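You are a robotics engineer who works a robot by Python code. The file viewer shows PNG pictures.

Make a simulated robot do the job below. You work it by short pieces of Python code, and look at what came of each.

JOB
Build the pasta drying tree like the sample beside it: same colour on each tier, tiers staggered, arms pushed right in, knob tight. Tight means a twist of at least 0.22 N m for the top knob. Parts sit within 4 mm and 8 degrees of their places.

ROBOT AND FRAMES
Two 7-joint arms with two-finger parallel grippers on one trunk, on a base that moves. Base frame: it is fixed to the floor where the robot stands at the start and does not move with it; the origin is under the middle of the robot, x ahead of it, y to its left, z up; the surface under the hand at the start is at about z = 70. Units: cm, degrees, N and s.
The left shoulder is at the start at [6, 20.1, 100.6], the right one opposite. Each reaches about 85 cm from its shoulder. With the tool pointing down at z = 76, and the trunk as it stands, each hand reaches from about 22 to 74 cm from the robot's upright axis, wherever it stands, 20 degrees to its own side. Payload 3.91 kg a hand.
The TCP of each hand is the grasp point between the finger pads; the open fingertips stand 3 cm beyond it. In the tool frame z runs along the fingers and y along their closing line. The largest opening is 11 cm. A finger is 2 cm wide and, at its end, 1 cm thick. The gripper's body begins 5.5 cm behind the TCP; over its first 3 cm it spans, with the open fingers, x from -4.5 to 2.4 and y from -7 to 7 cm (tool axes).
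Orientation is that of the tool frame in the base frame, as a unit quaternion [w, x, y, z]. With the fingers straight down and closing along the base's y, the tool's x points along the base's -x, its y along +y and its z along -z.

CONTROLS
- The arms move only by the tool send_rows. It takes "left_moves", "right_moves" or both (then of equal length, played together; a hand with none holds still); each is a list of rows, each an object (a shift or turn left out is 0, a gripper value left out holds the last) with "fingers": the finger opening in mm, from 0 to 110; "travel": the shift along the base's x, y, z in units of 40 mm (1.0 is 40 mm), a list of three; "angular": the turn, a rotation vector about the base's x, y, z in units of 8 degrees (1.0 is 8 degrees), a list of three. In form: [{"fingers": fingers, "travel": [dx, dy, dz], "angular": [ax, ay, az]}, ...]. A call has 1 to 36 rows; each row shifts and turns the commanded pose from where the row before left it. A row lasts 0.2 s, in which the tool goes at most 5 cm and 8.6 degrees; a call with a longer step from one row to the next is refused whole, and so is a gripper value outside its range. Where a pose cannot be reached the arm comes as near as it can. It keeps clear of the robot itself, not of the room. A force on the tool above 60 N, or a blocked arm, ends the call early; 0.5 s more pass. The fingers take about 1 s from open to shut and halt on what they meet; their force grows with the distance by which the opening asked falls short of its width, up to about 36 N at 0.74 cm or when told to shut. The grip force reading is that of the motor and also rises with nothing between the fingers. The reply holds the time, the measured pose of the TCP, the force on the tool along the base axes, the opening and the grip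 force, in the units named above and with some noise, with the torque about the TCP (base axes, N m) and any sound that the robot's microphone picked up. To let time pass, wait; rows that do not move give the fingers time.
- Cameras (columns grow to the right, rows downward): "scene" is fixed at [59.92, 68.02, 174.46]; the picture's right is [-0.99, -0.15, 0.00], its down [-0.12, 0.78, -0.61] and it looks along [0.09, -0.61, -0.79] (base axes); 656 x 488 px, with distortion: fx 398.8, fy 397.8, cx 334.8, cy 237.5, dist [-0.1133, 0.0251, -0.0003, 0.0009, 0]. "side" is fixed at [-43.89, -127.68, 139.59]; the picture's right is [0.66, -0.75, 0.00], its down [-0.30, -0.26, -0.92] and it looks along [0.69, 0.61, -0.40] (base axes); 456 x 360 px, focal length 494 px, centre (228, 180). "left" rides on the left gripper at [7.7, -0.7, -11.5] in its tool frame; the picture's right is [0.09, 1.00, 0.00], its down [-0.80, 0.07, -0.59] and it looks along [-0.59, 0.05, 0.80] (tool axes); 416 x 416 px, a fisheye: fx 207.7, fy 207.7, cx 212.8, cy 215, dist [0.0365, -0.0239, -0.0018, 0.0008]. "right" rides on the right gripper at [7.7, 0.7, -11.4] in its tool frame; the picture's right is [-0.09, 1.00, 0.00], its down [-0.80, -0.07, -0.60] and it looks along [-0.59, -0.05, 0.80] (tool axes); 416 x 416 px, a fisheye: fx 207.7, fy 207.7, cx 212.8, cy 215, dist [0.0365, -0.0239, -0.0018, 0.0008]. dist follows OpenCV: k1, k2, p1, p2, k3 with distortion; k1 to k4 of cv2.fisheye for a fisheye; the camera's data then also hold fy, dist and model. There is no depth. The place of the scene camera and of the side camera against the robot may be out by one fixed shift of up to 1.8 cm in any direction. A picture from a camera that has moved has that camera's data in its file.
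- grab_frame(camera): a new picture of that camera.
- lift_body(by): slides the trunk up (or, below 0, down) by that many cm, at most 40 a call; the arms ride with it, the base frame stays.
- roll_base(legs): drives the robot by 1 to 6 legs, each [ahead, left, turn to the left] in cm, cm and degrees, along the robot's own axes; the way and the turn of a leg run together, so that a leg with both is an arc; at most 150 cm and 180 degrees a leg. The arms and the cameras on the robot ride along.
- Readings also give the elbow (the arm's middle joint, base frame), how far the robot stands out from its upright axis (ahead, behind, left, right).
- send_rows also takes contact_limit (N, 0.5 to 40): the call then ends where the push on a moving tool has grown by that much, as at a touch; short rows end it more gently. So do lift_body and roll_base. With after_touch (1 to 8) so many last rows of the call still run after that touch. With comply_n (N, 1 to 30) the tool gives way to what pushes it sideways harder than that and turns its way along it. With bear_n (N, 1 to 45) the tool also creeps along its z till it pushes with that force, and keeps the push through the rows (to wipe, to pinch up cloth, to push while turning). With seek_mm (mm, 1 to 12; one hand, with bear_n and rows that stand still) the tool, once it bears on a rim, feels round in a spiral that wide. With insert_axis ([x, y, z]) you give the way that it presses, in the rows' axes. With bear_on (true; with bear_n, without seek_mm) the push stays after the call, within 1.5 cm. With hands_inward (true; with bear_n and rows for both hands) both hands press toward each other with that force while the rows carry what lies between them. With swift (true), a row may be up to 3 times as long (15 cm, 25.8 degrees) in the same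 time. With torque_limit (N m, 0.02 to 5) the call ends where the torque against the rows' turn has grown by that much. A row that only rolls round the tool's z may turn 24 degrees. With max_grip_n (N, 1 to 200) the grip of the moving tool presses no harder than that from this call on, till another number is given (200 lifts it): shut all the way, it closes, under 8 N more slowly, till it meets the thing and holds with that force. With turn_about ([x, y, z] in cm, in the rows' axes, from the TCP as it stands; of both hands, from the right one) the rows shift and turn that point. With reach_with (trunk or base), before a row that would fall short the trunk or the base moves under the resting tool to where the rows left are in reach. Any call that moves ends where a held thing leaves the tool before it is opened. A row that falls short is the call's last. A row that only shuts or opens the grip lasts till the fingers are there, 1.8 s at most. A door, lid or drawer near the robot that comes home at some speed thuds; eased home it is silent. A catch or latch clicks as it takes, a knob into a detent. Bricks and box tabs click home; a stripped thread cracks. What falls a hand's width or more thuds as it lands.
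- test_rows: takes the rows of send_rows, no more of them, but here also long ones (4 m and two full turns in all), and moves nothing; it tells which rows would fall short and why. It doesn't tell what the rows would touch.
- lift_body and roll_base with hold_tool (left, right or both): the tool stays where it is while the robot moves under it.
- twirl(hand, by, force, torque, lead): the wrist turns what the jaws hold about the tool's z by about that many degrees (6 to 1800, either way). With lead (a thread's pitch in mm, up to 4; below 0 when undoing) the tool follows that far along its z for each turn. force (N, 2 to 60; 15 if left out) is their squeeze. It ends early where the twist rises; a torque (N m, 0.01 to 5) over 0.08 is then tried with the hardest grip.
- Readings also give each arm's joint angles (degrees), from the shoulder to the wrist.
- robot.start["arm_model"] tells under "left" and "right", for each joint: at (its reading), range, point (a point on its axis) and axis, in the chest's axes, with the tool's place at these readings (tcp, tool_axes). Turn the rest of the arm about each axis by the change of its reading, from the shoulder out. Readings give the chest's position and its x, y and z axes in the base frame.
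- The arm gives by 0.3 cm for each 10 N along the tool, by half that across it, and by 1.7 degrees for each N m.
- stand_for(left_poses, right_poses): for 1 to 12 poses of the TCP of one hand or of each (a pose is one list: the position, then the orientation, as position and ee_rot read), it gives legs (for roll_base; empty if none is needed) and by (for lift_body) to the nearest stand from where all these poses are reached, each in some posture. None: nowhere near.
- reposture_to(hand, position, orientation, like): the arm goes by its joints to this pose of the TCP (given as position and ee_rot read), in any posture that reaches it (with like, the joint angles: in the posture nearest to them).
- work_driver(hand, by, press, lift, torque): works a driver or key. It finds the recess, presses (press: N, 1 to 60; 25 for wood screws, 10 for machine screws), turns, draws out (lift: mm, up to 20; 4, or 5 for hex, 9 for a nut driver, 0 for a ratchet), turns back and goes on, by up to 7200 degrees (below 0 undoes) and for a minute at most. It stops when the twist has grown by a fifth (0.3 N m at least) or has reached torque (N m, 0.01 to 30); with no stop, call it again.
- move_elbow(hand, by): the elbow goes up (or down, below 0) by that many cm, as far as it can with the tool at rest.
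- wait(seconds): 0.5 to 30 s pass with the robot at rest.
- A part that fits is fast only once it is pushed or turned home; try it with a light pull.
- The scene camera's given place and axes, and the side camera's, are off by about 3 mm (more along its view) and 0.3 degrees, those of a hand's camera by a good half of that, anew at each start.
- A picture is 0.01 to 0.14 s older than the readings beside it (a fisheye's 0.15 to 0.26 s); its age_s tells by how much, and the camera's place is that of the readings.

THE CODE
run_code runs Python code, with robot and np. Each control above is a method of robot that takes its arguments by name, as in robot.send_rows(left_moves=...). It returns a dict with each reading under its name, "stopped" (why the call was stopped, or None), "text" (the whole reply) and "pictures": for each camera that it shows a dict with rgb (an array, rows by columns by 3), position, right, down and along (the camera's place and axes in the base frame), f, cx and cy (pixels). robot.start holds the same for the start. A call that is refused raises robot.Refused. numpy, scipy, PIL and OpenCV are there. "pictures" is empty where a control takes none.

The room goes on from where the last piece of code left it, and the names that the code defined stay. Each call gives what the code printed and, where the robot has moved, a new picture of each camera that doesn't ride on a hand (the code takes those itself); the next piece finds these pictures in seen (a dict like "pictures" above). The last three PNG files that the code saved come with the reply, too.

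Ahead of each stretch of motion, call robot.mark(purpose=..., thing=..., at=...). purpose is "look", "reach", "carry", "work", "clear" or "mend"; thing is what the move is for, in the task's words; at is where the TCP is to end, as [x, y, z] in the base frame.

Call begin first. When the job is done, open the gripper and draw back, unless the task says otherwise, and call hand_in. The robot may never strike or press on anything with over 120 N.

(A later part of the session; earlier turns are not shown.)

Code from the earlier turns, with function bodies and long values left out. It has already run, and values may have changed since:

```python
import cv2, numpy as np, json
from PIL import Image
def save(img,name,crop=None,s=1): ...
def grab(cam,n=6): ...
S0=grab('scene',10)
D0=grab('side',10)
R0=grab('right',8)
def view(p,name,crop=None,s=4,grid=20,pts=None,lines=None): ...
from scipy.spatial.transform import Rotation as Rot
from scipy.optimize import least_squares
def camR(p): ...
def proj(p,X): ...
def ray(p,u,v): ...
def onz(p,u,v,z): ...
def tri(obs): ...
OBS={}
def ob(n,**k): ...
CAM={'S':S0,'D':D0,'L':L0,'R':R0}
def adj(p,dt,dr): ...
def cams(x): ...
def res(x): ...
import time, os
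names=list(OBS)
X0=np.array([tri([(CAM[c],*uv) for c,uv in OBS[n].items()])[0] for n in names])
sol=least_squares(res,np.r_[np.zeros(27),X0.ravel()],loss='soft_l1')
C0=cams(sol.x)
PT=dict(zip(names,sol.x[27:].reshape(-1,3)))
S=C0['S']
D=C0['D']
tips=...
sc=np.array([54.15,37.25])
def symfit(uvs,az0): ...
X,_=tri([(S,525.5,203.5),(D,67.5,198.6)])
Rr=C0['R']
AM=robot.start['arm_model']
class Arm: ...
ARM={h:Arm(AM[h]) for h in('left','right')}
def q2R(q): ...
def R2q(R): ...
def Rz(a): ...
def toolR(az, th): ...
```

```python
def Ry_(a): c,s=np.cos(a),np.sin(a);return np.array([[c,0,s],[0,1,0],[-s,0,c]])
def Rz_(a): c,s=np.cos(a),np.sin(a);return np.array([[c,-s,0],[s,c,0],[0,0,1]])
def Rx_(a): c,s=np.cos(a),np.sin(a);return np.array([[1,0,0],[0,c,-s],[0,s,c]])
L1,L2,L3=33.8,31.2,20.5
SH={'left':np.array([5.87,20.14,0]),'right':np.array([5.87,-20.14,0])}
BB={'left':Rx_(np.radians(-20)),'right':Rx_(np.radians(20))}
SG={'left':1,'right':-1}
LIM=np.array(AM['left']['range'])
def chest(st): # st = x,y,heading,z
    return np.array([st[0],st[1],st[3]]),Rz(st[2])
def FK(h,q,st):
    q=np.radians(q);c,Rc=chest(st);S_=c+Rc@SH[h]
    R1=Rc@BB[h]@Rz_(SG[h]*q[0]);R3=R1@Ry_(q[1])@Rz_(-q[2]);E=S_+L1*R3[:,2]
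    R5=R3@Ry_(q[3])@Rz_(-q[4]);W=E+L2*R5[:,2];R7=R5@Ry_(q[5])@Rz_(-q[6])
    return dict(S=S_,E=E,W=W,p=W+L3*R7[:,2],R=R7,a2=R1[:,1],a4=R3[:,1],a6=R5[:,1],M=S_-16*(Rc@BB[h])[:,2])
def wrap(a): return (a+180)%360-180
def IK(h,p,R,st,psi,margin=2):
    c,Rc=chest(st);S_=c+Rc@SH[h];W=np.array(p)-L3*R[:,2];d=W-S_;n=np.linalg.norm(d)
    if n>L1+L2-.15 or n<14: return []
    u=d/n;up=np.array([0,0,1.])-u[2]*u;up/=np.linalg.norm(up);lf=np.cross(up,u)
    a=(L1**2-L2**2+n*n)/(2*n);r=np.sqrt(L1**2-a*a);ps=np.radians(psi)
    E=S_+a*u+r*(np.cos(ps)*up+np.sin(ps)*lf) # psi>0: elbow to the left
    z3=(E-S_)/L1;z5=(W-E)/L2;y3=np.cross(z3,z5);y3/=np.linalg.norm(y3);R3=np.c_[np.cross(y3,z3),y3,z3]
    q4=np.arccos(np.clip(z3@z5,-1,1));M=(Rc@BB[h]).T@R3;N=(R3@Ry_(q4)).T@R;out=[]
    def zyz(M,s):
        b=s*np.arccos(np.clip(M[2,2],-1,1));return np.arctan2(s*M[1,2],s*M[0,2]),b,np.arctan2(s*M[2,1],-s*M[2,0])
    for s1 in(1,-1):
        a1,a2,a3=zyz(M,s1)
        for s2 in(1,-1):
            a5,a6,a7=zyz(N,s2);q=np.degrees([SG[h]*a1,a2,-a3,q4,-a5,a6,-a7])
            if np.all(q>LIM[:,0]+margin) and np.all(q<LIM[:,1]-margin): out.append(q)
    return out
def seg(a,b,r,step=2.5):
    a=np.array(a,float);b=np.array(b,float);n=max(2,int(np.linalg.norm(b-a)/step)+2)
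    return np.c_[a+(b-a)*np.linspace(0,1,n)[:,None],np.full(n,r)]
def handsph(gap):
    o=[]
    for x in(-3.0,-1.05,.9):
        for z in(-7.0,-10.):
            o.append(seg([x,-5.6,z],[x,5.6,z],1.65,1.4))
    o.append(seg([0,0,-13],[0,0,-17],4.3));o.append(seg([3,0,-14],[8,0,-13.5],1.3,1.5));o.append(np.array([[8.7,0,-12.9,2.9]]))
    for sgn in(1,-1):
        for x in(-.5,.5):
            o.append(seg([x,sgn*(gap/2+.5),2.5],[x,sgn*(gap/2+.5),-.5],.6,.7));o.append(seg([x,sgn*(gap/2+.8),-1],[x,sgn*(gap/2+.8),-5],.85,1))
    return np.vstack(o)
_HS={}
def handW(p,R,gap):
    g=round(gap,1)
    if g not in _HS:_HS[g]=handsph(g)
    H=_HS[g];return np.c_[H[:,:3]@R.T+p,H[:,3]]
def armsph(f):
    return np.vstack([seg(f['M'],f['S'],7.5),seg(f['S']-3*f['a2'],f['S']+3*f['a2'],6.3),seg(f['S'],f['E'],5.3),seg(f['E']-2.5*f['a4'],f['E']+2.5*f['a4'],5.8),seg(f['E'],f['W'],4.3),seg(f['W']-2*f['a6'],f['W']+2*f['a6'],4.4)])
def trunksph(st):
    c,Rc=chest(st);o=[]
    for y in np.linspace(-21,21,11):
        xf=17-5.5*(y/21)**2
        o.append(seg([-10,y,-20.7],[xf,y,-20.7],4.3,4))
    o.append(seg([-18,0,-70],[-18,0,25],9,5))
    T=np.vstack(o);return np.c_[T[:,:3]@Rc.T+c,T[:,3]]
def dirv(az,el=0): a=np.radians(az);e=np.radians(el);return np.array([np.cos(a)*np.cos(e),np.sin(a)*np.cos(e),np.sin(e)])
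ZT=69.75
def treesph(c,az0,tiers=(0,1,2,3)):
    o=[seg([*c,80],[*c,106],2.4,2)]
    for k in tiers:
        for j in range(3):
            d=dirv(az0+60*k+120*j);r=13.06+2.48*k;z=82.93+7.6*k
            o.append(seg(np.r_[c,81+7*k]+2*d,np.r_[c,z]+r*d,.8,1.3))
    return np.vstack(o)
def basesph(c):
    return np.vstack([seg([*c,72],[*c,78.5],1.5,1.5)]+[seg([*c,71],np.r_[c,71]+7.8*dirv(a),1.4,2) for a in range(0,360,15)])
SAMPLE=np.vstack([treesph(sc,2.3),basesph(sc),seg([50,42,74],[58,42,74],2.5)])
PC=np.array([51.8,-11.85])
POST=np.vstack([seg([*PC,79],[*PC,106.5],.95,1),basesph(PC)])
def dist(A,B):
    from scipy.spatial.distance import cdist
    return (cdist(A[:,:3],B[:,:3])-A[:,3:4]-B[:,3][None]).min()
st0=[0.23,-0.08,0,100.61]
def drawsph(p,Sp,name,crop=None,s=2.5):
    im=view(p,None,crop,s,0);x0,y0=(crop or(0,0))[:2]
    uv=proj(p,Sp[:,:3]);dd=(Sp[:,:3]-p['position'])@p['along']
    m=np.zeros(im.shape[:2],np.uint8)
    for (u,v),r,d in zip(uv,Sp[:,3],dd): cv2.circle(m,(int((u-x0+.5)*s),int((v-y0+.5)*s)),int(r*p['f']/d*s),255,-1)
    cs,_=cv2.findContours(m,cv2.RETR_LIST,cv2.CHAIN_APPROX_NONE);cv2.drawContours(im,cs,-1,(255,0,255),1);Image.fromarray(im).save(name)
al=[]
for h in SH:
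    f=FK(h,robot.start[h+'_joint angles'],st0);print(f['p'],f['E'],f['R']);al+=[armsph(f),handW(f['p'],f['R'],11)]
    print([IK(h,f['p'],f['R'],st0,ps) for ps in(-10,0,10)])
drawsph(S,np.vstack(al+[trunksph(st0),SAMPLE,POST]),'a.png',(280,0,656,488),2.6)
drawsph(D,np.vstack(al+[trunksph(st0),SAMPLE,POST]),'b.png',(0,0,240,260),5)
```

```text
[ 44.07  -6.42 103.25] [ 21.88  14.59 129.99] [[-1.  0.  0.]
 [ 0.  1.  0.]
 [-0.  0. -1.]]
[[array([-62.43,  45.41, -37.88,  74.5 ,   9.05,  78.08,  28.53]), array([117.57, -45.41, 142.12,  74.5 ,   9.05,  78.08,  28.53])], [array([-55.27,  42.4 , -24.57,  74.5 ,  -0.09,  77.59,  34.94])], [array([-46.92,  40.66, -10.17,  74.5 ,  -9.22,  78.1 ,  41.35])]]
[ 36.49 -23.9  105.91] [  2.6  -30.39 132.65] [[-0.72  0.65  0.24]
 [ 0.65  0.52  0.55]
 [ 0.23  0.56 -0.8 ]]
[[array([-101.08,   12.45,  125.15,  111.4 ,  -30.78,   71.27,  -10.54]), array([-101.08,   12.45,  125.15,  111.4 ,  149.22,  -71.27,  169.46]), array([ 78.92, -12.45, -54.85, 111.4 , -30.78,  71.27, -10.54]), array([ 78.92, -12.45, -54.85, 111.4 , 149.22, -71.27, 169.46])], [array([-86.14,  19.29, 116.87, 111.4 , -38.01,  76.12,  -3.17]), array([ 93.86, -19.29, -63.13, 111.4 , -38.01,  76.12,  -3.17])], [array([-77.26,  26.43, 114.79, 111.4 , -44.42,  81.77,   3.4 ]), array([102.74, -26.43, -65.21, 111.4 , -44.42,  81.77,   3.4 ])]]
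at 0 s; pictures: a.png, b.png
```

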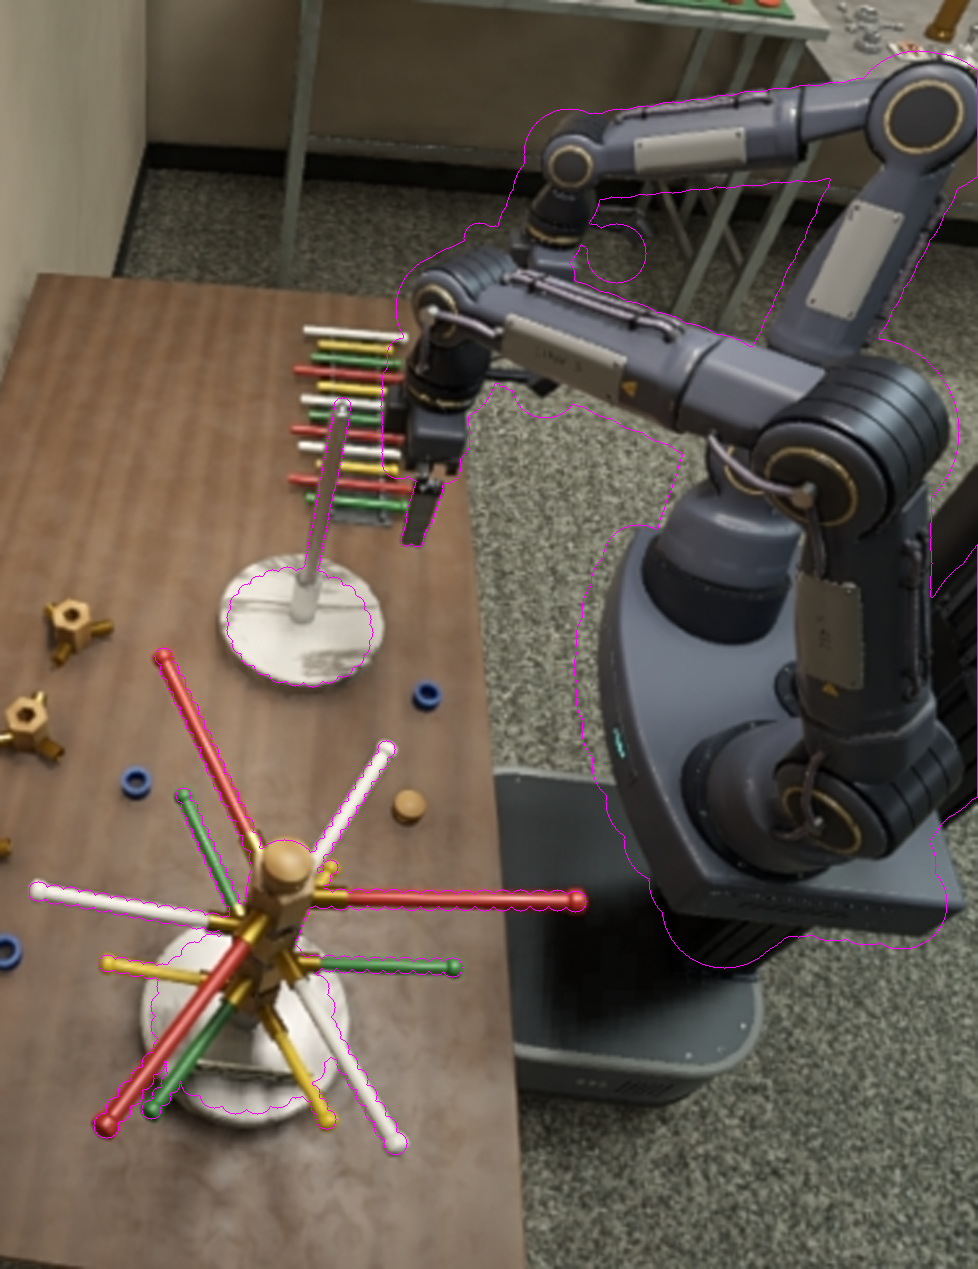

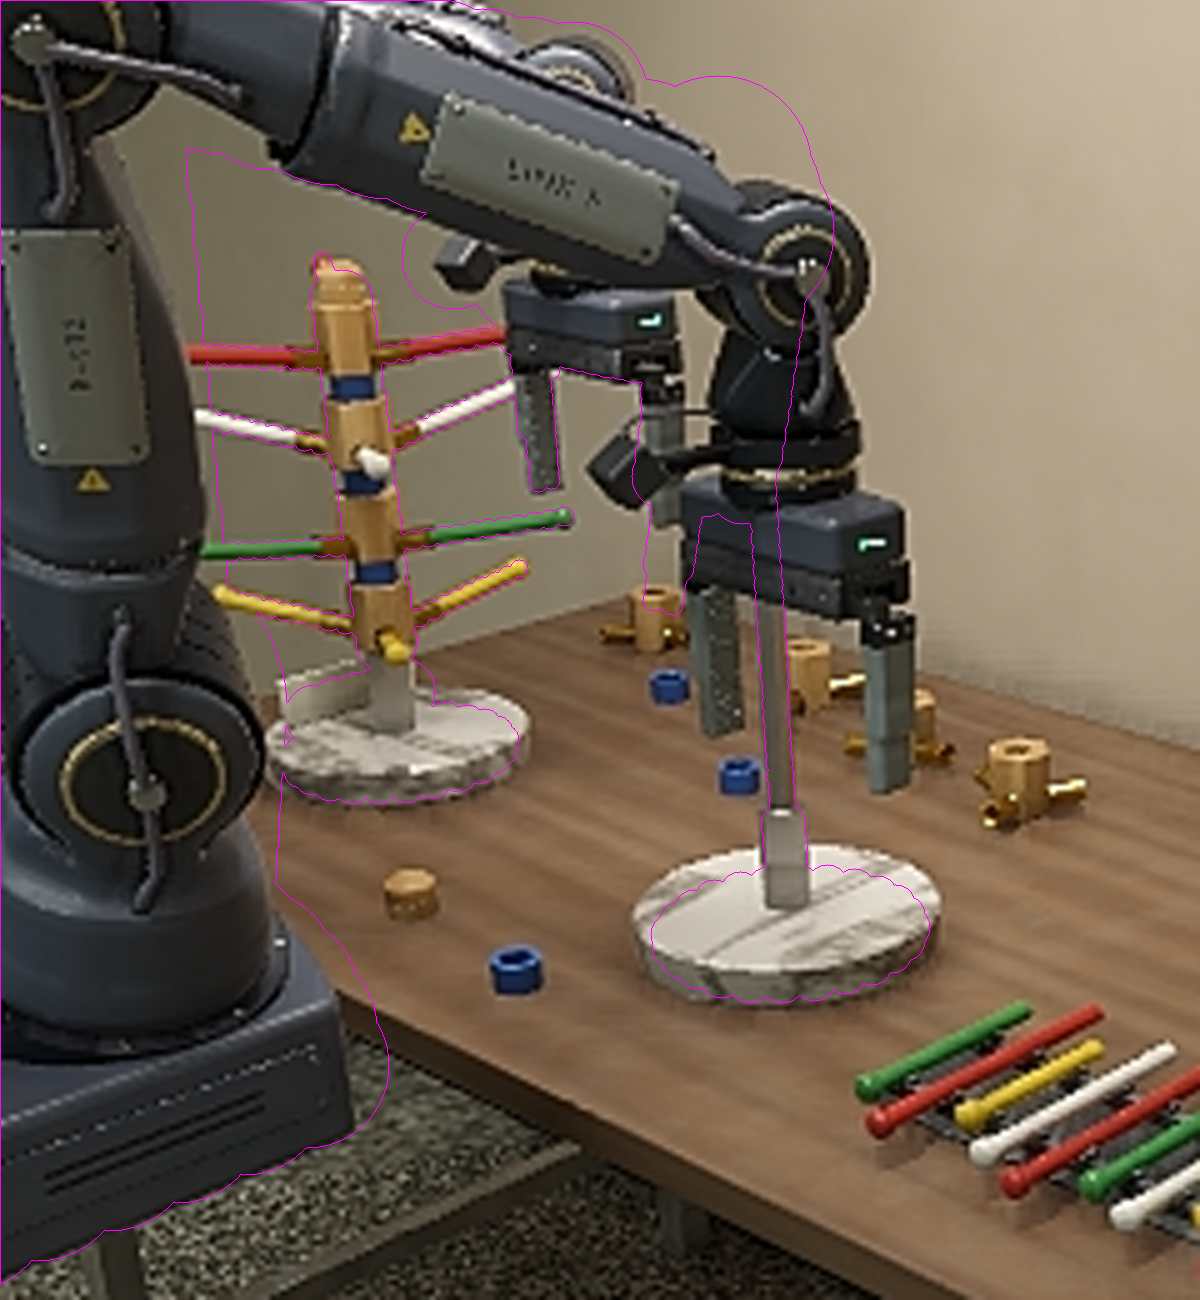

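```python
def FK(h,q,st):
    q=np.radians(q);c,Rc=chest(st);S_=c+Rc@SH[h];g=SG[h]
    R1=Rc@BB[h]@Rz_(g*q[0]);R3=R1@Ry_(q[1])@Rz_(-g*q[2]);E=S_+L1*R3[:,2]
    R5=R3@Ry_(q[3])@Rz_(-g*q[4]);W=E+L2*R5[:,2];R7=R5@Ry_(q[5])@Rz_(-g*q[6])
    return dict(S=S_,E=E,W=W,p=W+L3*R7[:,2],R=R7,a2=R1[:,1],a4=R3[:,1],a6=R5[:,1],M=S_-16*(Rc@BB[h])[:,2])
def cr(a,b): return np.array([a[1]*b[2]-a[2]*b[1],a[2]*b[0]-a[0]*b[2],a[0]*b[1]-a[1]*b[0]])
def IK(h,p,R,st,psi,margin=2,allb=False):
    c,Rc=chest(st);S_=c+Rc@SH[h];W=np.array(p)-L3*R[:,2];d=W-S_;n=np.linalg.norm(d);g=SG[h]
    if n>L1+L2-.15 or n<14: return []
    u=d/n;up=np.array([0,0,1.])-u[2]*u;up/=np.linalg.norm(up);lf=cr(up,u)
    a=(L1**2-L2**2+n*n)/(2*n);r=np.sqrt(L1**2-a*a);ps=np.radians(psi)
    E=S_+a*u+r*(np.cos(ps)*up+np.sin(ps)*lf)
    z3=(E-S_)/L1;z5=(W-E)/L2;y3=cr(z3,z5);y3/=np.linalg.norm(y3);R3=np.c_[cr(y3,z3),y3,z3]
    q4=np.arccos(np.clip(z3@z5,-1,1));M=(Rc@BB[h]).T@R3;N=(R3@Ry_(q4)).T@R;out=[]
    def zyz(M,s):
        b=s*np.arccos(np.clip(M[2,2],-1,1));return np.arctan2(s*M[1,2],s*M[0,2]),b,np.arctan2(s*M[2,1],-s*M[2,0])
    for s1 in(1,-1):
        a1,a2,a3=zyz(M,s1)
        for s2 in(1,-1):
            a5,a6,a7=zyz(N,s2);q=np.degrees([g*a1,a2,-g*a3,q4,-g*a5,a6,-g*a7])
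            if np.all(q>LIM[:,0]+margin) and np.all(q<LIM[:,1]-margin): out.append(q)
    return out
def Rz(a): return Rz_(np.radians(a))
def swivel(f):
    u=f['W']-f['S'];u/=np.linalg.norm(u);up=np.array([0,0,1.])-u[2]*u;up/=np.linalg.norm(up);e=f['E']-f['S']
    return np.degrees(np.arctan2(e@cr(up,u),e@up))
for h in SH:
    f=FK(h,robot.start[h+'_joint angles'],st0);print(f['p'],f['E'],swivel(f),IK(h,f['p'],f['R'],st0,swivel(f)))
def basesph(c):
    return np.vstack([seg([*c,72],[*c,78.5],1.5,1.5)]+[seg([*c,71.4],np.r_[c,71.4]+8.9*dirv(a),1.6,2.2) for a in range(0,360,15)])
SAMPLE=np.vstack([treesph(sc,2.3),basesph(sc),seg([50,42,74],[58,42,74],2.5)])
POST=np.vstack([seg([*PC,79],[*PC,106.5],.95,1),basesph(PC)])
ENV=np.vstack([SAMPLE,POST])
HUB={'h0':(PT['h0'][:2],77),'h1':(PT['h1'][:2],27),'h2':(PT['h2'][:2],79),'h3':(PT['h3'][:2],31)}
def natural(h,p,R,st,psis=range(-90,91,10)):
    best=None
    for ps in psis:
        for q in IK(h,p,R,st,ps):
            c=(q[0]**2+q[2]**2+q[4]**2+.3*q[6]**2)
            if best is None or c<best[0]: best=(c,ps,q)
    return best
out=[];t=time.time()
for hd in (-45,-30,-15,0,15,30,45,60):
  for x in (10,15,20,25):
    for y in range(-30,31,5):
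      for z in (104,109,114):
        st=[x,y,hd,z];T=None
        for h in SH:
          for az,th in[(1,45),(61,45),(61,35),(1,35),(121,45),(1,90),(61,90)]:
            R=toolR(az,th);p=np.r_[HUB['h3'][0],73.9]-1.7*R[:,2]
            Wd=np.linalg.norm(p-L3*R[:,2]-chest(st)[0]-Rz(hd)@SH[h])
            if Wd>63.5: continue
            if T is None: T=dist(trunksph(st),ENV)
            if T<3: continue
            b=natural(h,p,R,st,range(-60,61,15))
            if b is None: continue
            f=FK(h,b[2],st);d=dist(np.vstack([armsph(f),handW(p,R,6)]),ENV)
            out.append((round(min(d,T),1),st,h,az,th,b[1],round(Wd,1),round(T,1)))
out.sort(key=lambda a:-a[0]);print(time.time()-t,len(out))
for o in out[:50]:print(o)
```

```text
[ 44.07  -6.42 103.25] [ 21.88  14.59 129.99] 13.405623530085512 [array([-43.9,  40.4,  -5.1,  74.5, -12.3,  78.5,  43.5])]
[ 29.24 -40.93  99.71] [  2.6  -30.39 132.65] -21.745600846167335 [array([ 21.8,  -6.4,  -6.4, 111.4, -20. ,  66.4, -21.5]), array([ 21.8,  -6.4,  -6.4, 111.4, 160. , -66.4, 158.5])]
4.817807674407959 2057
(np.float64(5.0), [25, 0, -45, 114], 'left', 61, 45, -30, np.float64(49.6), np.float64(5.0))
(np.float64(4.7), [20, -5, -45, 104], 'left', 61, 35, -45, np.float64(50.9), np.float64(6.9))
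(np.float64(4.7), [25, 5, 60, 114], 'right', 61, 45, -15, np.float64(53.7), np.float64(4.7))
(np.float64(4.5), [25, 10, 45, 109], 'right', 61, 45, -30, np.float64(53.0), np.float64(6.6))
(np.float64(4.4), [20, -5, -45, 109], 'left', 61, 35, -45, np.float64(52.8), np.float64(8.1))
(np.float64(4.4), [25, -5, -30, 114], 'left', 61, 45, -30, np.float64(52.2), np.float64(5.1))
(np.float64(4.4), [25, 10, 45, 104], 'right', 61, 35, -30, np.float64(50.1), np.float64(5.6))
(np.float64(4.4), [25, 5, 60, 114], 'right', 61, 35, -15, np.float64(53.1), np.float64(4.7))
(np.float64(4.3), [25, 0, -45, 114], 'left', 1, 90, -15, np.float64(60.1), np.float64(5.0))
(np.float64(4.3), [25, 0, -45, 114], 'left', 61, 90, -15, np.float64(60.1), np.float64(5.0))
(np.float64(4.3), [20, 20, 15, 104], 'right', 61, 35, -60, np.float64(58.5), np.float64(4.8))
(np.float64(4.3), [20, 5, 30, 104], 'right', 61, 35, -45, np.float64(61.9), np.float64(6.5))
(np.float64(4.3), [20, 10, 60, 114], 'right', 61, 45, -30, np.float64(54.3), np.float64(4.8))
(np.float64(4.2), [20, 5, -45, 114], 'left', 1, 90, 0, np.float64(61.1), np.float64(5.0))
(np.float64(4.2), [20, 5, -45, 114], 'left', 61, 90, -15, np.float64(61.1), np.float64(5.0))
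(np.float64(4.1), [25, 0, -30, 114], 'left', 1, 90, 0, np.float64(60.0), np.float64(4.1))
(np.float64(4.1), [25, 0, -30, 114], 'left', 61, 90, 0, np.float64(60.0), np.float64(4.1))
(np.float64(4.0), [25, 10, 60, 109], 'right', 61, 45, -15, np.float64(48.5), np.float64(6.0))
(np.float64(3.9), [20, -10, -45, 109], 'left', 61, 35, -45, np.float64(55.4), np.float64(6.0))
(np.float64(3.9), [20, 0, -45, 114], 'left', 61, 45, -45, np.float64(53.3), np.float64(8.1))
(np.float64(3.9), [25, 0, -45, 114], 'left', 61, 35, -30, np.float64(49.3), np.float64(5.0))
(np.float64(3.9), [15, -10, -30, 104], 'left', 61, 35, -60, np.float64(57.9), np.float64(9.2))
(np.float64(3.9), [25, 10, 15, 104], 'right', 61, 35, -45, np.float64(60.4), np.float64(5.2))
(np.float64(3.9), [10, 10, 60, 104], 'right', 61, 35, -60, np.float64(57.5), np.float64(15.1))
(np.float64(3.8), [20, 0, -45, 104], 'left', 61, 35, -45, np.float64(48.5), np.float64(7.9))
(np.float64(3.8), [25, 0, -30, 114], 'left', 61, 35, 0, np.float64(50.0), np.float64(4.1))
(np.float64(3.8), [15, 20, 30, 104], 'right', 61, 35, -60, np.float64(57.5), np.float64(9.0))
(np.float64(3.7), [25, -5, -45, 109], 'left', 61, 45, -30, np.float64(49.9), np.float64(3.7))
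(np.float64(3.7), [25, -5, -45, 109], 'left', 61, 35, -30, np.float64(49.1), np.float64(3.7))
(np.float64(3.7), [25, -5, -45, 114], 'left', 61, 45, -30, np.float64(52.1), np.float64(3.7))
(np.float64(3.7), [25, -5, -45, 114], 'left', 61, 35, -30, np.float64(51.6), np.float64(3.7))
(np.float64(3.7), [25, 0, -30, 109], 'left', 1, 90, 0, np.float64(58.8), np.float64(7.2))
(np.float64(3.7), [25, 0, -30, 109], 'left', 61, 90, 0, np.float64(58.8), np.float64(7.2))
(np.float64(3.7), [25, 0, -30, 114], 'left', 61, 45, -45, np.float64(50.2), np.float64(4.1))
(np.float64(3.7), [20, 10, 60, 109], 'right', 61, 45, -30, np.float64(52.2), np.float64(8.0))
(np.float64(3.6), [15, -20, -45, 104], 'left', 61, 35, -30, np.float64(63.4), np.float64(7.1))
(np.float64(3.6), [15, -5, -45, 109], 'left', 61, 35, -60, np.float64(56.7), np.float64(12.7))
(np.float64(3.6), [20, 5, -45, 114], 'left', 61, 35, -15, np.float64(51.2), np.float64(5.0))
(np.float64(3.6), [20, 25, 15, 104], 'right', 61, 35, -60, np.float64(56.2), np.float64(3.6))
(np.float64(3.6), [15, 10, 30, 104], 'right', 61, 35, -45, np.float64(62.5), np.float64(9.6))
(np.float64(3.6), [10, 15, 45, 104], 'right', 61, 35, -60, np.float64(59.2), np.float64(15.0))
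(np.float64(3.6), [10, 0, 60, 104], 'right', 61, 35, -45, np.float64(62.6), np.float64(11.2))
(np.float64(3.6), [25, 5, 60, 109], 'right', 61, 45, -15, np.float64(51.6), np.float64(5.5))
(np.float64(3.5), [10, -5, -45, 104], 'left', 61, 35, -60, np.float64(59.1), np.float64(12.1))
(np.float64(3.5), [20, -15, -45, 109], 'left', 61, 35, -45, np.float64(58.4), np.float64(4.3))
(np.float64(3.5), [25, -5, -45, 104], 'left', 61, 45, -30, np.float64(48.2), np.float64(3.7))
(np.float64(3.5), [20, 0, -30, 114], 'left', 61, 35, 0, np.float64(53.9), np.float64(6.3))
(np.float64(3.5), [25, -10, -30, 109], 'left', 61, 45, -30, np.float64(52.7), np.float64(3.5))
(np.float64(3.5), [25, -10, -30, 114], 'left', 61, 45, -30, np.float64(54.7), np.float64(3.5))
(np.float64(3.5), [25, -30, -15, 104], 'left', 61, 35, -30, np.float64(63.1), np.float64(5.0))
at 0 s; pictures: none, as the robot has not moved
```

```python
SP={'sp0':PT['sp0'][:2],'sp1':PT['sp1'][:2],'sp2':PT['sp2'][:2]}
def hubpose(xy,zb,a,th=45,e=1.7,zg=4.6):
    R=toolR(a,th);return np.r_[xy,zb+zg]-e*R[:,2],R
def sppose(xy,zb,a,th=45,e=2.0):
    R=toolR(a,th);return np.r_[xy,zb+1.9]-e*R[:,2],R
def clr(h,q,st,env=None,gap=6,hand=True):
    f=FK(h,q,st);A=armsph(f)
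    if hand:A=np.vstack([A,handW(f['p'],f['R'],gap)])
    return dist(A,ENV if env is None else env)
def selfclr(h,q,st):
    f=FK(h,q,st);A=np.vstack([seg(f['E']*.5+f['W']*.5,f['W'],4.4),handW(f['p'],f['R'],6)])
    return dist(A,np.vstack([trunksph(st),seg(f['M'],f['S'],7.5)]))
tasks={'h3':hubpose(HUB['h3'][0],ZT,61,45),'h2':hubpose(HUB['h2'][0],ZT,49),'h1':hubpose(HUB['h1'][0],ZT,57),'h0':hubpose(HUB['h0'][0],ZT,47),'sp2':sppose(SP['sp2'],ZT,70),'sp1':sppose(SP['sp1'],ZT,60),
 'lo':hubpose(PC,79.7,61.5),'mid':hubpose(PC,93,61.5),'hi':hubpose(PC,109,61.5)}
out=[];t=time.time()
for hd in (15,30,40,50,60):
  for x in (8,12,16,20,24):
    for y in range(-4,25,4):
      for z in (104,108,112):
        st=[x,y,hd,z];p,R=tasks['h3']
        Wd=np.linalg.norm(p-L3*R[:,2]-chest(st)[0]-Rz(hd)@SH['right'])
        if Wd>63.5: continue
        T=dist(trunksph(st),ENV)
        if T<4: continue
        row={};m=T
        for n,(p,R) in tasks.items():
            b=natural('right',p,R,st,range(-90,46,15))
            if b is None: m=-9;break
            post=n in('lo','mid','hi')
            d=min(clr('right',b[2],st,hand=not post),selfclr('right',b[2],st)+1);row[n]=(int(b[1]),round(float(d),1));m=min(m,d)
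            if m<1:break
        if m>=1: out.append((round(float(m),1),st,round(float(Wd),1),round(float(T),1),row))
out.sort(key=lambda a:-a[0]);print(time.time()-t,len(out))
for o in out[:25]:print(o)
```

```text
2.3656656742095947 27
(2.0, [24, 8, 40, 112], 57.6, 5.8, {'h3': (-30, 2.8), 'h2': (-15, 4.5), 'h1': (15, 4.7), 'h0': (45, 5.0), 'sp2': (-30, 4.6), 'sp1': (15, 2.0), 'lo': (-60, 3.6), 'mid': (-75, 3.0), 'hi': (-90, 2.6)})
(2.0, [24, 12, 40, 104], 52.4, 5.4, {'h3': (-30, 3.6), 'h2': (-15, 6.2), 'h1': (15, 6.2), 'h0': (30, 4.8), 'sp2': (-30, 5.0), 'sp1': (15, 2.0), 'lo': (-60, 6.0), 'mid': (-75, 5.5), 'hi': (-90, 6.0)})
(2.0, [24, 12, 40, 108], 53.6, 6.3, {'h3': (-30, 3.8), 'h2': (-15, 6.2), 'h1': (15, 6.3), 'h0': (45, 6.5), 'sp2': (-30, 5.0), 'sp1': (15, 2.0), 'lo': (-60, 5.9), 'mid': (-75, 5.5), 'hi': (-90, 6.0)})
(2.0, [24, 12, 40, 112], 55.1, 4.3, {'h3': (-30, 3.9), 'h2': (-15, 7.0), 'h1': (30, 6.9), 'h0': (45, 6.8), 'sp2': (-15, 4.2), 'sp1': (30, 2.0), 'lo': (-60, 6.5), 'mid': (-75, 6.6), 'hi': (-90, 5.4)})
(2.0, [20, 8, 50, 108], 55.7, 10.3, {'h3': (-30, 2.0), 'h2': (-15, 7.4), 'h1': (30, 7.2), 'h0': (45, 6.4), 'sp2': (-15, 3.5), 'sp1': (30, 2.0), 'lo': (-60, 6.9), 'mid': (-75, 5.6), 'hi': (-90, 7.0)})
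(2.0, [20, 8, 50, 112], 57.1, 7.8, {'h3': (-30, 2.0), 'h2': (-15, 8.2), 'h1': (30, 8.0), 'h0': (45, 6.8), 'sp2': (-15, 3.5), 'sp1': (30, 2.0), 'lo': (-60, 6.6), 'mid': (-75, 6.7), 'hi': (-90, 6.3)})
(2.0, [20, 12, 50, 104], 52.2, 8.0, {'h3': (-30, 2.5), 'h2': (-15, 8.2), 'h1': (30, 7.4), 'h0': (45, 6.8), 'sp2': (-15, 3.3), 'sp1': (30, 2.0), 'lo': (-60, 9.0), 'mid': (-75, 9.2), 'hi': (-90, 9.8)})
(2.0, [24, 8, 50, 104], 51.6, 6.7, {'h3': (-15, 2.8), 'h2': (-15, 4.4), 'h1': (15, 4.4), 'h0': (45, 4.6), 'sp2': (-15, 4.2), 'sp1': (15, 2.0), 'lo': (-60, 4.2), 'mid': (-75, 4.3), 'hi': (-90, 4.3)})
(2.0, [24, 8, 50, 108], 52.9, 7.9, {'h3': (-30, 4.2), 'h2': (-15, 4.4), 'h1': (15, 4.5), 'h0': (45, 4.7), 'sp2': (-15, 4.2), 'sp1': (30, 2.0), 'lo': (-60, 4.2), 'mid': (-75, 4.3), 'hi': (-90, 4.3)})
(2.0, [24, 12, 50, 104], 49.1, 4.8, {'h3': (-30, 4.1), 'h2': (-15, 7.7), 'h1': (30, 7.6), 'h0': (45, 6.8), 'sp2': (-15, 4.4), 'sp1': (30, 2.0), 'lo': (-60, 7.6), 'mid': (-75, 7.6), 'hi': (-90, 7.6)})
(2.0, [20, 4, 60, 108], 55.2, 9.3, {'h3': (-30, 2.8), 'h2': (0, 5.8), 'h1': (30, 5.9), 'h0': (45, 5.8), 'sp2': (-15, 3.8), 'sp1': (30, 2.0), 'lo': (-60, 4.6), 'mid': (-75, 4.6), 'hi': (-90, 5.8)})
(2.0, [24, 4, 60, 104], 51.2, 5.8, {'h3': (-15, 3.1), 'h2': (0, 3.1), 'h1': (15, 3.2), 'h0': (45, 3.4), 'sp2': (-15, 3.1), 'sp1': (30, 2.0), 'lo': (-60, 3.1), 'mid': (-75, 3.2), 'hi': (-90, 3.1)})
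(2.0, [24, 12, 60, 108], 47.6, 4.9, {'h3': (-15, 3.7), 'h2': (0, 5.0), 'h1': (45, 4.2), 'h0': (45, 5.0), 'sp2': (0, 3.5), 'sp1': (45, 2.0), 'lo': (-60, 5.0), 'mid': (-60, 5.0), 'hi': (-90, 5.0)})
(1.9, [20, 8, 50, 104], 54.6, 8.1, {'h3': (-30, 1.9), 'h2': (-15, 7.1), 'h1': (15, 6.9), 'h0': (45, 6.3), 'sp2': (-30, 5.0), 'sp1': (15, 2.0), 'lo': (-60, 7.0), 'mid': (-75, 5.5), 'hi': (-90, 7.1)})
(1.8, [24, 8, 60, 112], 51.5, 4.9, {'h3': (-15, 4.8), 'h2': (0, 7.3), 'h1': (45, 6.4), 'h0': (45, 6.8), 'sp2': (0, 3.1), 'sp1': (45, 1.8), 'lo': (-45, 2.7), 'mid': (-60, 7.0), 'hi': (-75, 6.3)})
(1.7, [24, 12, 30, 104], 55.9, 5.6, {'h3': (-30, 1.7), 'h2': (-15, 5.6), 'h1': (0, 3.4), 'h0': (30, 3.2), 'sp2': (-30, 5.0), 'sp1': (0, 2.0), 'lo': (-75, 5.8), 'mid': (-90, 3.7), 'hi': (-90, 6.0)})
(1.7, [20, 16, 40, 108], 54.3, 6.1, {'h3': (-30, 1.7), 'h2': (-15, 8.0), 'h1': (30, 7.9), 'h0': (45, 6.8), 'sp2': (-15, 3.0), 'sp1': (30, 2.0), 'lo': (-60, 9.0), 'mid': (-75, 9.4), 'hi': (-90, 9.4)})
(1.6, [24, 12, 30, 108], 57.0, 5.5, {'h3': (-30, 1.6), 'h2': (-15, 6.2), 'h1': (0, 4.5), 'h0': (30, 3.9), 'sp2': (-30, 5.0), 'sp1': (0, 2.0), 'lo': (-75, 5.7), 'mid': (-90, 3.8), 'hi': (-90, 5.9)})
(1.5, [20, 4, 50, 104], 57.1, 6.9, {'h3': (-30, 1.5), 'h2': (-15, 4.2), 'h1': (15, 4.2), 'h0': (30, 2.0), 'sp2': (-30, 4.0), 'sp1': (0, 2.0), 'lo': (-60, 4.8), 'mid': (-75, 2.1), 'hi': (-90, 5.0)})
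(1.4, [20, 16, 60, 108], 48.7, 5.2, {'h3': (-30, 3.1), 'h2': (15, 3.4), 'h1': (45, 3.0), 'h0': (45, 3.7), 'sp2': (15, 1.4), 'sp1': (45, 1.6), 'lo': (-60, 3.7), 'mid': (-75, 3.7), 'hi': (-90, 3.7)})
(1.3, [24, 12, 30, 112], 58.4, 4.6, {'h3': (-30, 1.3), 'h2': (-15, 7.0), 'h1': (15, 7.2), 'h0': (30, 5.2), 'sp2': (-30, 4.9), 'sp1': (15, 2.0), 'lo': (-60, 6.1), 'mid': (-75, 5.0), 'hi': (-90, 5.1)})
(1.3, [20, 4, 50, 108], 58.2, 8.3, {'h3': (-30, 1.3), 'h2': (-15, 5.2), 'h1': (15, 4.9), 'h0': (45, 4.0), 'sp2': (-30, 4.7), 'sp1': (15, 2.0), 'lo': (-60, 4.7), 'mid': (-75, 2.1), 'hi': (-90, 5.0)})
(1.3, [20, 16, 50, 112], 52.8, 4.5, {'h3': (-30, 4.1), 'h2': (0, 5.8), 'h1': (45, 4.4), 'h0': (45, 6.5), 'sp2': (0, 1.5), 'sp1': (45, 1.3), 'lo': (-60, 6.5), 'mid': (-75, 6.5), 'hi': (-90, 6.5)})
(1.2, [24, 8, 40, 108], 56.1, 6.8, {'h3': (-15, 1.2), 'h2': (-15, 3.6), 'h1': (15, 3.7), 'h0': (30, 2.8), 'sp2': (-30, 3.7), 'sp1': (15, 2.0), 'lo': (-60, 3.2), 'mid': (-75, 1.8), 'hi': (-90, 3.5)})
(1.2, [16, 0, 50, 104], 62.6, 7.1, {'h3': (-30, 1.2), 'h2': (-15, 2.6), 'h1': (15, 3.2), 'h0': (30, 1.2), 'sp2': (-30, 2.1), 'sp1': (0, 2.0), 'lo': (-75, 5.1), 'mid': (-90, 2.5), 'hi': (-90, 7.6)})
at 0 s; pictures: none, as the robot has not moved
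```

```python
from scipy.ndimage import gaussian_filter1d
LAST=dict(robot.start)
def upd(r):
    for k,v in r.items():
        if k!='pictures': LAST[k]=v
    return r
def pose(h): return np.array(LAST[h+'_position'],float),q2R(LAST[h+'_ee_rot'])
def stand():
    c=LAST['chest position'];ax=LAST['chest axes'];return [c[0],c[1],np.degrees(np.arctan2(ax[0][1],ax[0][0])),c[2]]
def ang(Ra,Rb): return np.degrees(np.linalg.norm(Rot.from_matrix(Rb@Ra.T).as_rotvec()))
def mkpath(wps,v=3.2,w=6.5,blend=0.9,n=None,ease=True):
    # wps: [(p,R),...] including start; returns list of poses, one per row (plus start)
    R0_=wps[len(wps)//2][1];X=np.array([np.r_[p,Rot.from_matrix(R@R0_.T).as_rotvec()] for p,R in wps])
    s=np.r_[0,np.cumsum([max(np.linalg.norm(a[0]-b[0])/v,ang(a[1],b[1])/w,1e-3) for a,b in zip(wps[:-1],wps[1:])])]
    N=600;ss=np.linspace(0,s[-1],N);Y=np.c_[[np.interp(ss,s,X[:,i]) for i in range(6)]].T
    if len(wps)>2 and blend>0:
        sg=min(blend/s[-1]*N,N/5);E=np.vstack([2*Y[0]-Y[:0:-1],Y,2*Y[-1]-Y[-2::-1]]);Y=gaussian_filter1d(E,sg,axis=0)[N-1:2*N-1]
        Y[0]=X[0];Y[-1]=X[-1]
    if n is None: n=int(np.ceil(s[-1]+(2 if ease and s[-1]>1.5 else 0)))
    n=max(n,1);vel=np.ones(n)
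    if ease and n>=5: vel[0]=vel[-1]=.3;vel[1]=vel[-2]=.7
    elif ease and n>=3: vel[0]=vel[-1]=.6
    t=np.r_[0,np.cumsum(vel)]/vel.sum()*s[-1]
    Z=np.c_[[np.interp(t,ss,Y[:,i]) for i in range(6)]].T
    return [(z[:3],Rot.from_rotvec(z[3:]).as_matrix()@R0_) for z in Z]
def torows(P_,fing=None):
    rows=[]
    for i,(a,b) in enumerate(zip(P_[:-1],P_[1:])):
        r={'travel':[float(x) for x in (b[0]-a[0])/4],'angular':[float(x) for x in np.degrees(Rot.from_matrix(b[1]@a[1].T).as_rotvec())/8]}
        if fing is not None:
            f=fing[i] if isinstance(fing,(list,np.ndarray)) else fing
            if f is not None:r['fingers']=float(f)
        rows.append(r)
    return rows
def follow(h,P_,q,st,bias=0.0):
    # minimal joint motion along a path
    qs=[np.array(q,float)]
    for p,R in P_[1:]:
        ps0=swivel(FK(h,qs[-1],st));best=None
        for dp in np.arange(-16,16.1,1):
            for c in IK(h,p,R,st,ps0+dp):
                k=np.sum((c-qs[-1])**2)+bias*(c[0]**2+c[2]**2+c[4]**2)
                if best is None or k<best[0]:best=(k,c)
        if best is None: qs.append(None);print('unreachable at',p);break
        qs.append(best[1])
    return qs
def tableclr(Sp):
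    m=(Sp[:,0]>26)&(Sp[:,1]<63)&(Sp[:,1]>-87)
    return (Sp[m,2]-Sp[m,3]-ZT).min() if m.any() else 99
def check(h,P_,env=None,gap=6,st=None,q=None,held=None,bias=0.0,verbose=True,other=None):
    st=st or stand();env=ENV if env is None else env
    qs=follow(h,P_,LAST[h+'_joint angles'] if q is None else q,st,bias);o=[]
    if other is None:
        oh='left' if h=='right' else 'right';f=FK(oh,LAST[oh+'_joint angles'],st);other=np.vstack([armsph(f),handW(f['p'],f['R'],LAST[oh+'_finger_gap'])])
    for (p,R),qq in zip(P_,qs):
        if qq is None:break
        f=FK(h,qq,st);A=armsph(f);H=handW(p,R,gap)
        if held is not None:H=np.vstack([H,np.c_[held[:,:3]@R.T+p,held[:,3]]])
        o.append([dist(A,env),dist(H,env),tableclr(H),selfclr(h,qq,st),dist(np.vstack([A,H]),other),swivel(f)])
    o=np.array(o)
    if verbose: print(h,'rows',len(P_)-1,'min arm/hand/table/self/other',o[:,:5].min(0),'at',o[:,:5].argmin(0),'swivel',o[[0,-1],5],'q end',qs[-1])
    return qs,o
def show(r,hs=('left','right')):
    print('stopped:',r['stopped'],'| t',r.get('clock'))
    for h in hs:
        p,R=pose(h);z=R[:,2]
        f=FK(h,LAST[h+'_joint angles'],stand())
        print(h,p,'az %.1f th %.1f ytilt %.1f'%(np.degrees(np.arctan2(-R[0,1],R[1,1])),np.degrees(np.arctan2(-z[2],z[0]*R[1,1]-z[1]*R[0,1])),np.degrees(np.arcsin(R[2,1]))),'F',LAST[h+'_wrist_force'],'T',LAST[h+'_ft_torque'],'gap',LAST[h+'_finger_gap'],LAST[h+'_gripper_force'],'q',LAST[h+'_joint angles'],'sw %.0f'%swivel(f))
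    ex={k:v for k,v in r.items() if k not in robot.start and k not in('pictures',)}
    if ex:print(ex)
def hubsph(xy,s,zb=ZT):
    return np.vstack([seg([*xy,zb+2],[*xy,zb+3],2.4)]+[seg(np.r_[xy,zb+1.2]+2*dirv(s+120*j),np.r_[xy,zb+1.9]+4.6*dirv(s+120*j),.9,1) for j in range(3)])
gL=hubpose(HUB['h0'][0],ZT,-13);preL=(gL[0]-7*dirv(-13)*0.55+[0,0,6.5],gL[1])
PL=mkpath([pose('left'),(np.array([45,1.5,104.]),toolR(-3,84)),(np.array([58,3,99.]),toolR(-8,62)),(preL[0]+[-4,2,5],toolR(-13,47)),preL])
qs,o=check('left',PL,gap=9);print(o.T)
qs2,o=check('left',mkpath([preL,gL]),q=qs[-1],gap=7)
gR=sppose(SP['sp0'],ZT,70);preR=(gR[0]-3.5*dirv(70)+[0,0,6.5],gR[1])
PR=mkpath([pose('right'),(preR[0]+[-2,-7,8],toolR(55,55)),preR])
qs,o=check('right',PR,gap=9);print(o.T)
qs2,o=check('right',mkpath([preR,gR]),q=qs[-1],gap=6)
print(robot.test_rows(left_moves=torows(PL))['text'],robot.test_rows(right_moves=torows(PR))['text'])
```

```text
left rows 17 min arm/hand/table/self/other [ 5.64  3.43  9.58 26.33 14.34] at [15  0 17  5  0] swivel [13.41  3.41] q end [-26.08  77.43 -15.52  51.37 -31.69  16.63  34.46]
[[14.28 14.71 15.7  16.85 17.16 16.41 15.21 13.96 12.52 10.74  8.88  7.36  6.43  5.96  5.69  5.64  5.78  5.88]
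 [ 3.43  3.54  4.26  5.71  6.46  6.35  6.28  6.53  6.83  6.65  6.35  6.37  6.83  7.63  8.21  8.54  8.77  8.87]
 [30.45 30.52 30.68 30.75 30.35 29.45 28.38 27.24 25.91 24.19 22.24 20.24 18.24 16.22 14.11 11.88 10.27  9.58]
 [28.82 28.66 27.89 26.98 26.46 26.33 26.36 26.47 26.68 27.05 27.57 28.21 28.97 29.86 30.88 31.68 31.11 30.86]
 [14.34 14.34 14.34 14.34 14.34 14.34 14.34 14.34 14.34 14.34 14.34 14.34 14.34 14.34 14.34 14.34 14.34 14.34]
 [13.41 13.41 13.41 14.41 14.41 14.41 13.41 12.41 11.41 10.41  9.41  8.41  6.41  5.41  4.41  3.41  3.41  3.41]]
left rows 5 min arm/hand/table/self/other [ 5.88  4.78  3.08 28.95 14.34] at [0 5 5 5 0] swivel [3.41 9.41] q end [-19.38  93.32  -9.57  27.49 -30.34  23.09  26.56]
right rows 16 min arm/hand/table/self/other [17.54  4.89  7.09  6.07  9.35] at [16 16 16 16 13] swivel [-21.75 -49.75] q end [  43.05   49.87   38.35  136.17   20.03   -6.79 -110.59]
[[ 30.44  30.44  30.44  29.75  28.7   27.73  26.82  25.96  25.11  24.21  23.28  22.33  21.34  20.23  18.96  17.93  17.54]
 [ 28.01  27.54  26.51  25.24  24.2   23.38  22.77  22.06  19.81  17.68  15.63  13.68  11.48   9.21   6.93   5.46   4.89]
 [ 26.74  26.35  25.44  24.17  22.93  21.74  20.57  19.45  18.36  17.31  16.26  15.06  13.43  11.41   9.25   7.74   7.09]
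 [ 17.52  17.05  15.77  14.06  12.51  11.16  10.05   9.24   8.78   8.71   8.98   8.47   8.45   8.15   6.9    6.25   6.07]
 [ 14.34  14.34  14.34  14.34  14.34  14.34  14.34  14.34  14.29  13.12  11.68  10.22   9.48   9.35   9.86  10.67  11.11]
 [-21.75 -21.75 -21.75 -21.75 -21.75 -21.75 -21.75 -21.75 -21.75 -20.75 -20.75 -22.75 -30.75 -38.75 -44.75 -48.75 -49.75]]
right rows 5 min arm/hand/table/self/other [14.83  2.94  0.59  5.54 11.11] at [5 5 5 4 0] swivel [-49.75 -58.75] q end [  39.78   67.24   34.55  129.27   17.33  -16.35 -115.29]
every row is in reach every row is in reach
at 0 s; pictures: scene, side
```

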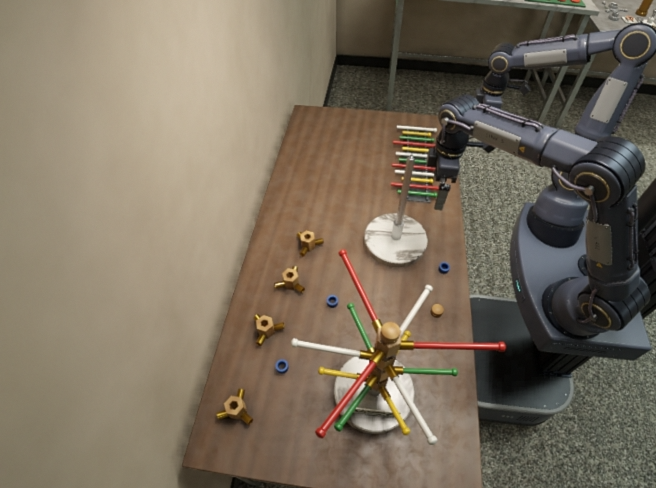

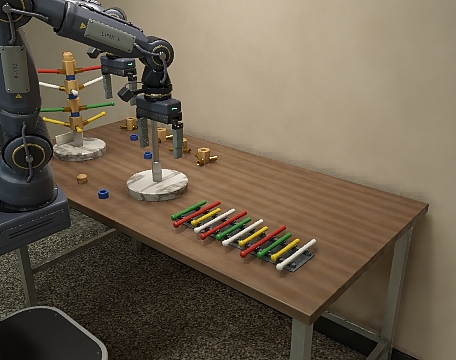

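```python
PL=mkpath([pose('left'),(np.array([45,1.5,104.]),toolR(-3,84)),(np.array([58,3,99.]),toolR(-8,62)),(preL[0]+[-4,2,5],toolR(-13,47)),preL],n=18)
PR=mkpath([pose('right'),(preR[0]+[-2,-7,8],toolR(55,55)),preR],n=18)
print(robot.test_rows(left_moves=torows(PL)+torows(mkpath([preL,gL],n=5)),right_moves=torows(PR)+torows(mkpath([preR,gR],n=5)))['text'])
robot.mark(purpose='reach',thing='first hub (left hand) and first spacer (right hand)',at=list(preL[0]))
r=upd(robot.send_rows(left_moves=torows(PL,list(np.linspace(108,70,18))),right_moves=torows(PR,list(np.linspace(108,60,18)))))
show(r);print(preL[0],preR[0]);print(r['text'])
L1p=grab('left',5);R1p=grab('right',5)
view(L1p,'a.png',None,2.6,20);view(R1p,'b.png',None,2.6,20)
```

```text
every row is in reach
stopped: None | t 6.0
left [74.4  -5.14 81.84] az -12.8 th 45.0 ytilt -0.0 F [0.1, -0.3, 0.1] T [0.01, 0.01, 0.01] gap 7.01 0.0 q [-26.5, 77.1, -15.9, 52.1, -32.4, 16.4, 35.7] sw 3
right [34.45 -7.83 79.62] az 69.7 th 44.9 ytilt -0.0 F [0.1, -0.5, 1.2] T [-0.01, -0.01, -0.01] gap 6.0 0.0 q [-35.2, 56.8, -49.1, 136.7, 108.4, 63.5, -172.8] sw 20
{"left joints allow a turn about the tool's z of": [220.0, -190.0], "right joints allow a turn about the tool's z of": [360.0, 0.0]}
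[74.39 -5.16 82.05] [34.5  -8.   79.56]
clock: 6.0
left_position: [74.4, -5.14, 81.84]
left_ee_rot: [0.38, 0.103, 0.918, -0.043]
left_wrist_force: [0.1, -0.3, 0.1]
left_ft_torque: [0.01, 0.01, 0.01]
left_finger_gap: 7.01
left_gripper_force: 0.0
left_joint angles: [-26.5, 77.1, -15.9, 52.1, -32.4, 16.4, 35.7]
left_elbow: [35.55, 8.96, 112.59]
right_position: [34.45, -7.83, 79.62]
right_ee_rot: [0.315, -0.528, 0.758, 0.219]
right_wrist_force: [0.1, -0.5, 1.2]
right_ft_torque: [-0.01, -0.01, -0.01]
right_finger_gap: 6.0
right_gripper_force: 0.0
right_joint angles: [-35.2, 56.8, -49.1, 136.7, 108.4, 63.5, -172.8]
right_elbow: [29.21, -11.05, 123.79]
left joints allow a turn about the tool's z of: [220.0, -190.0]
right joints allow a turn about the tool's z of: [360.0, 0.0]
trunk travel left (down, up): [-45.0, 14.0]
robot x, y, heading: [-0.1, 0.16, 0.2]
stands out: [78.0, 28.7, 29.5, 29.8]
chest position: [0.3, 0.02, 100.64]
chest axes: [[1.0, 0.0, -0.0025], [0.0, 1.0, 0.0004], [0.0025, -0.0004, 1.0]]
at 6 s; pictures: scene, side, a.png, b.png
```

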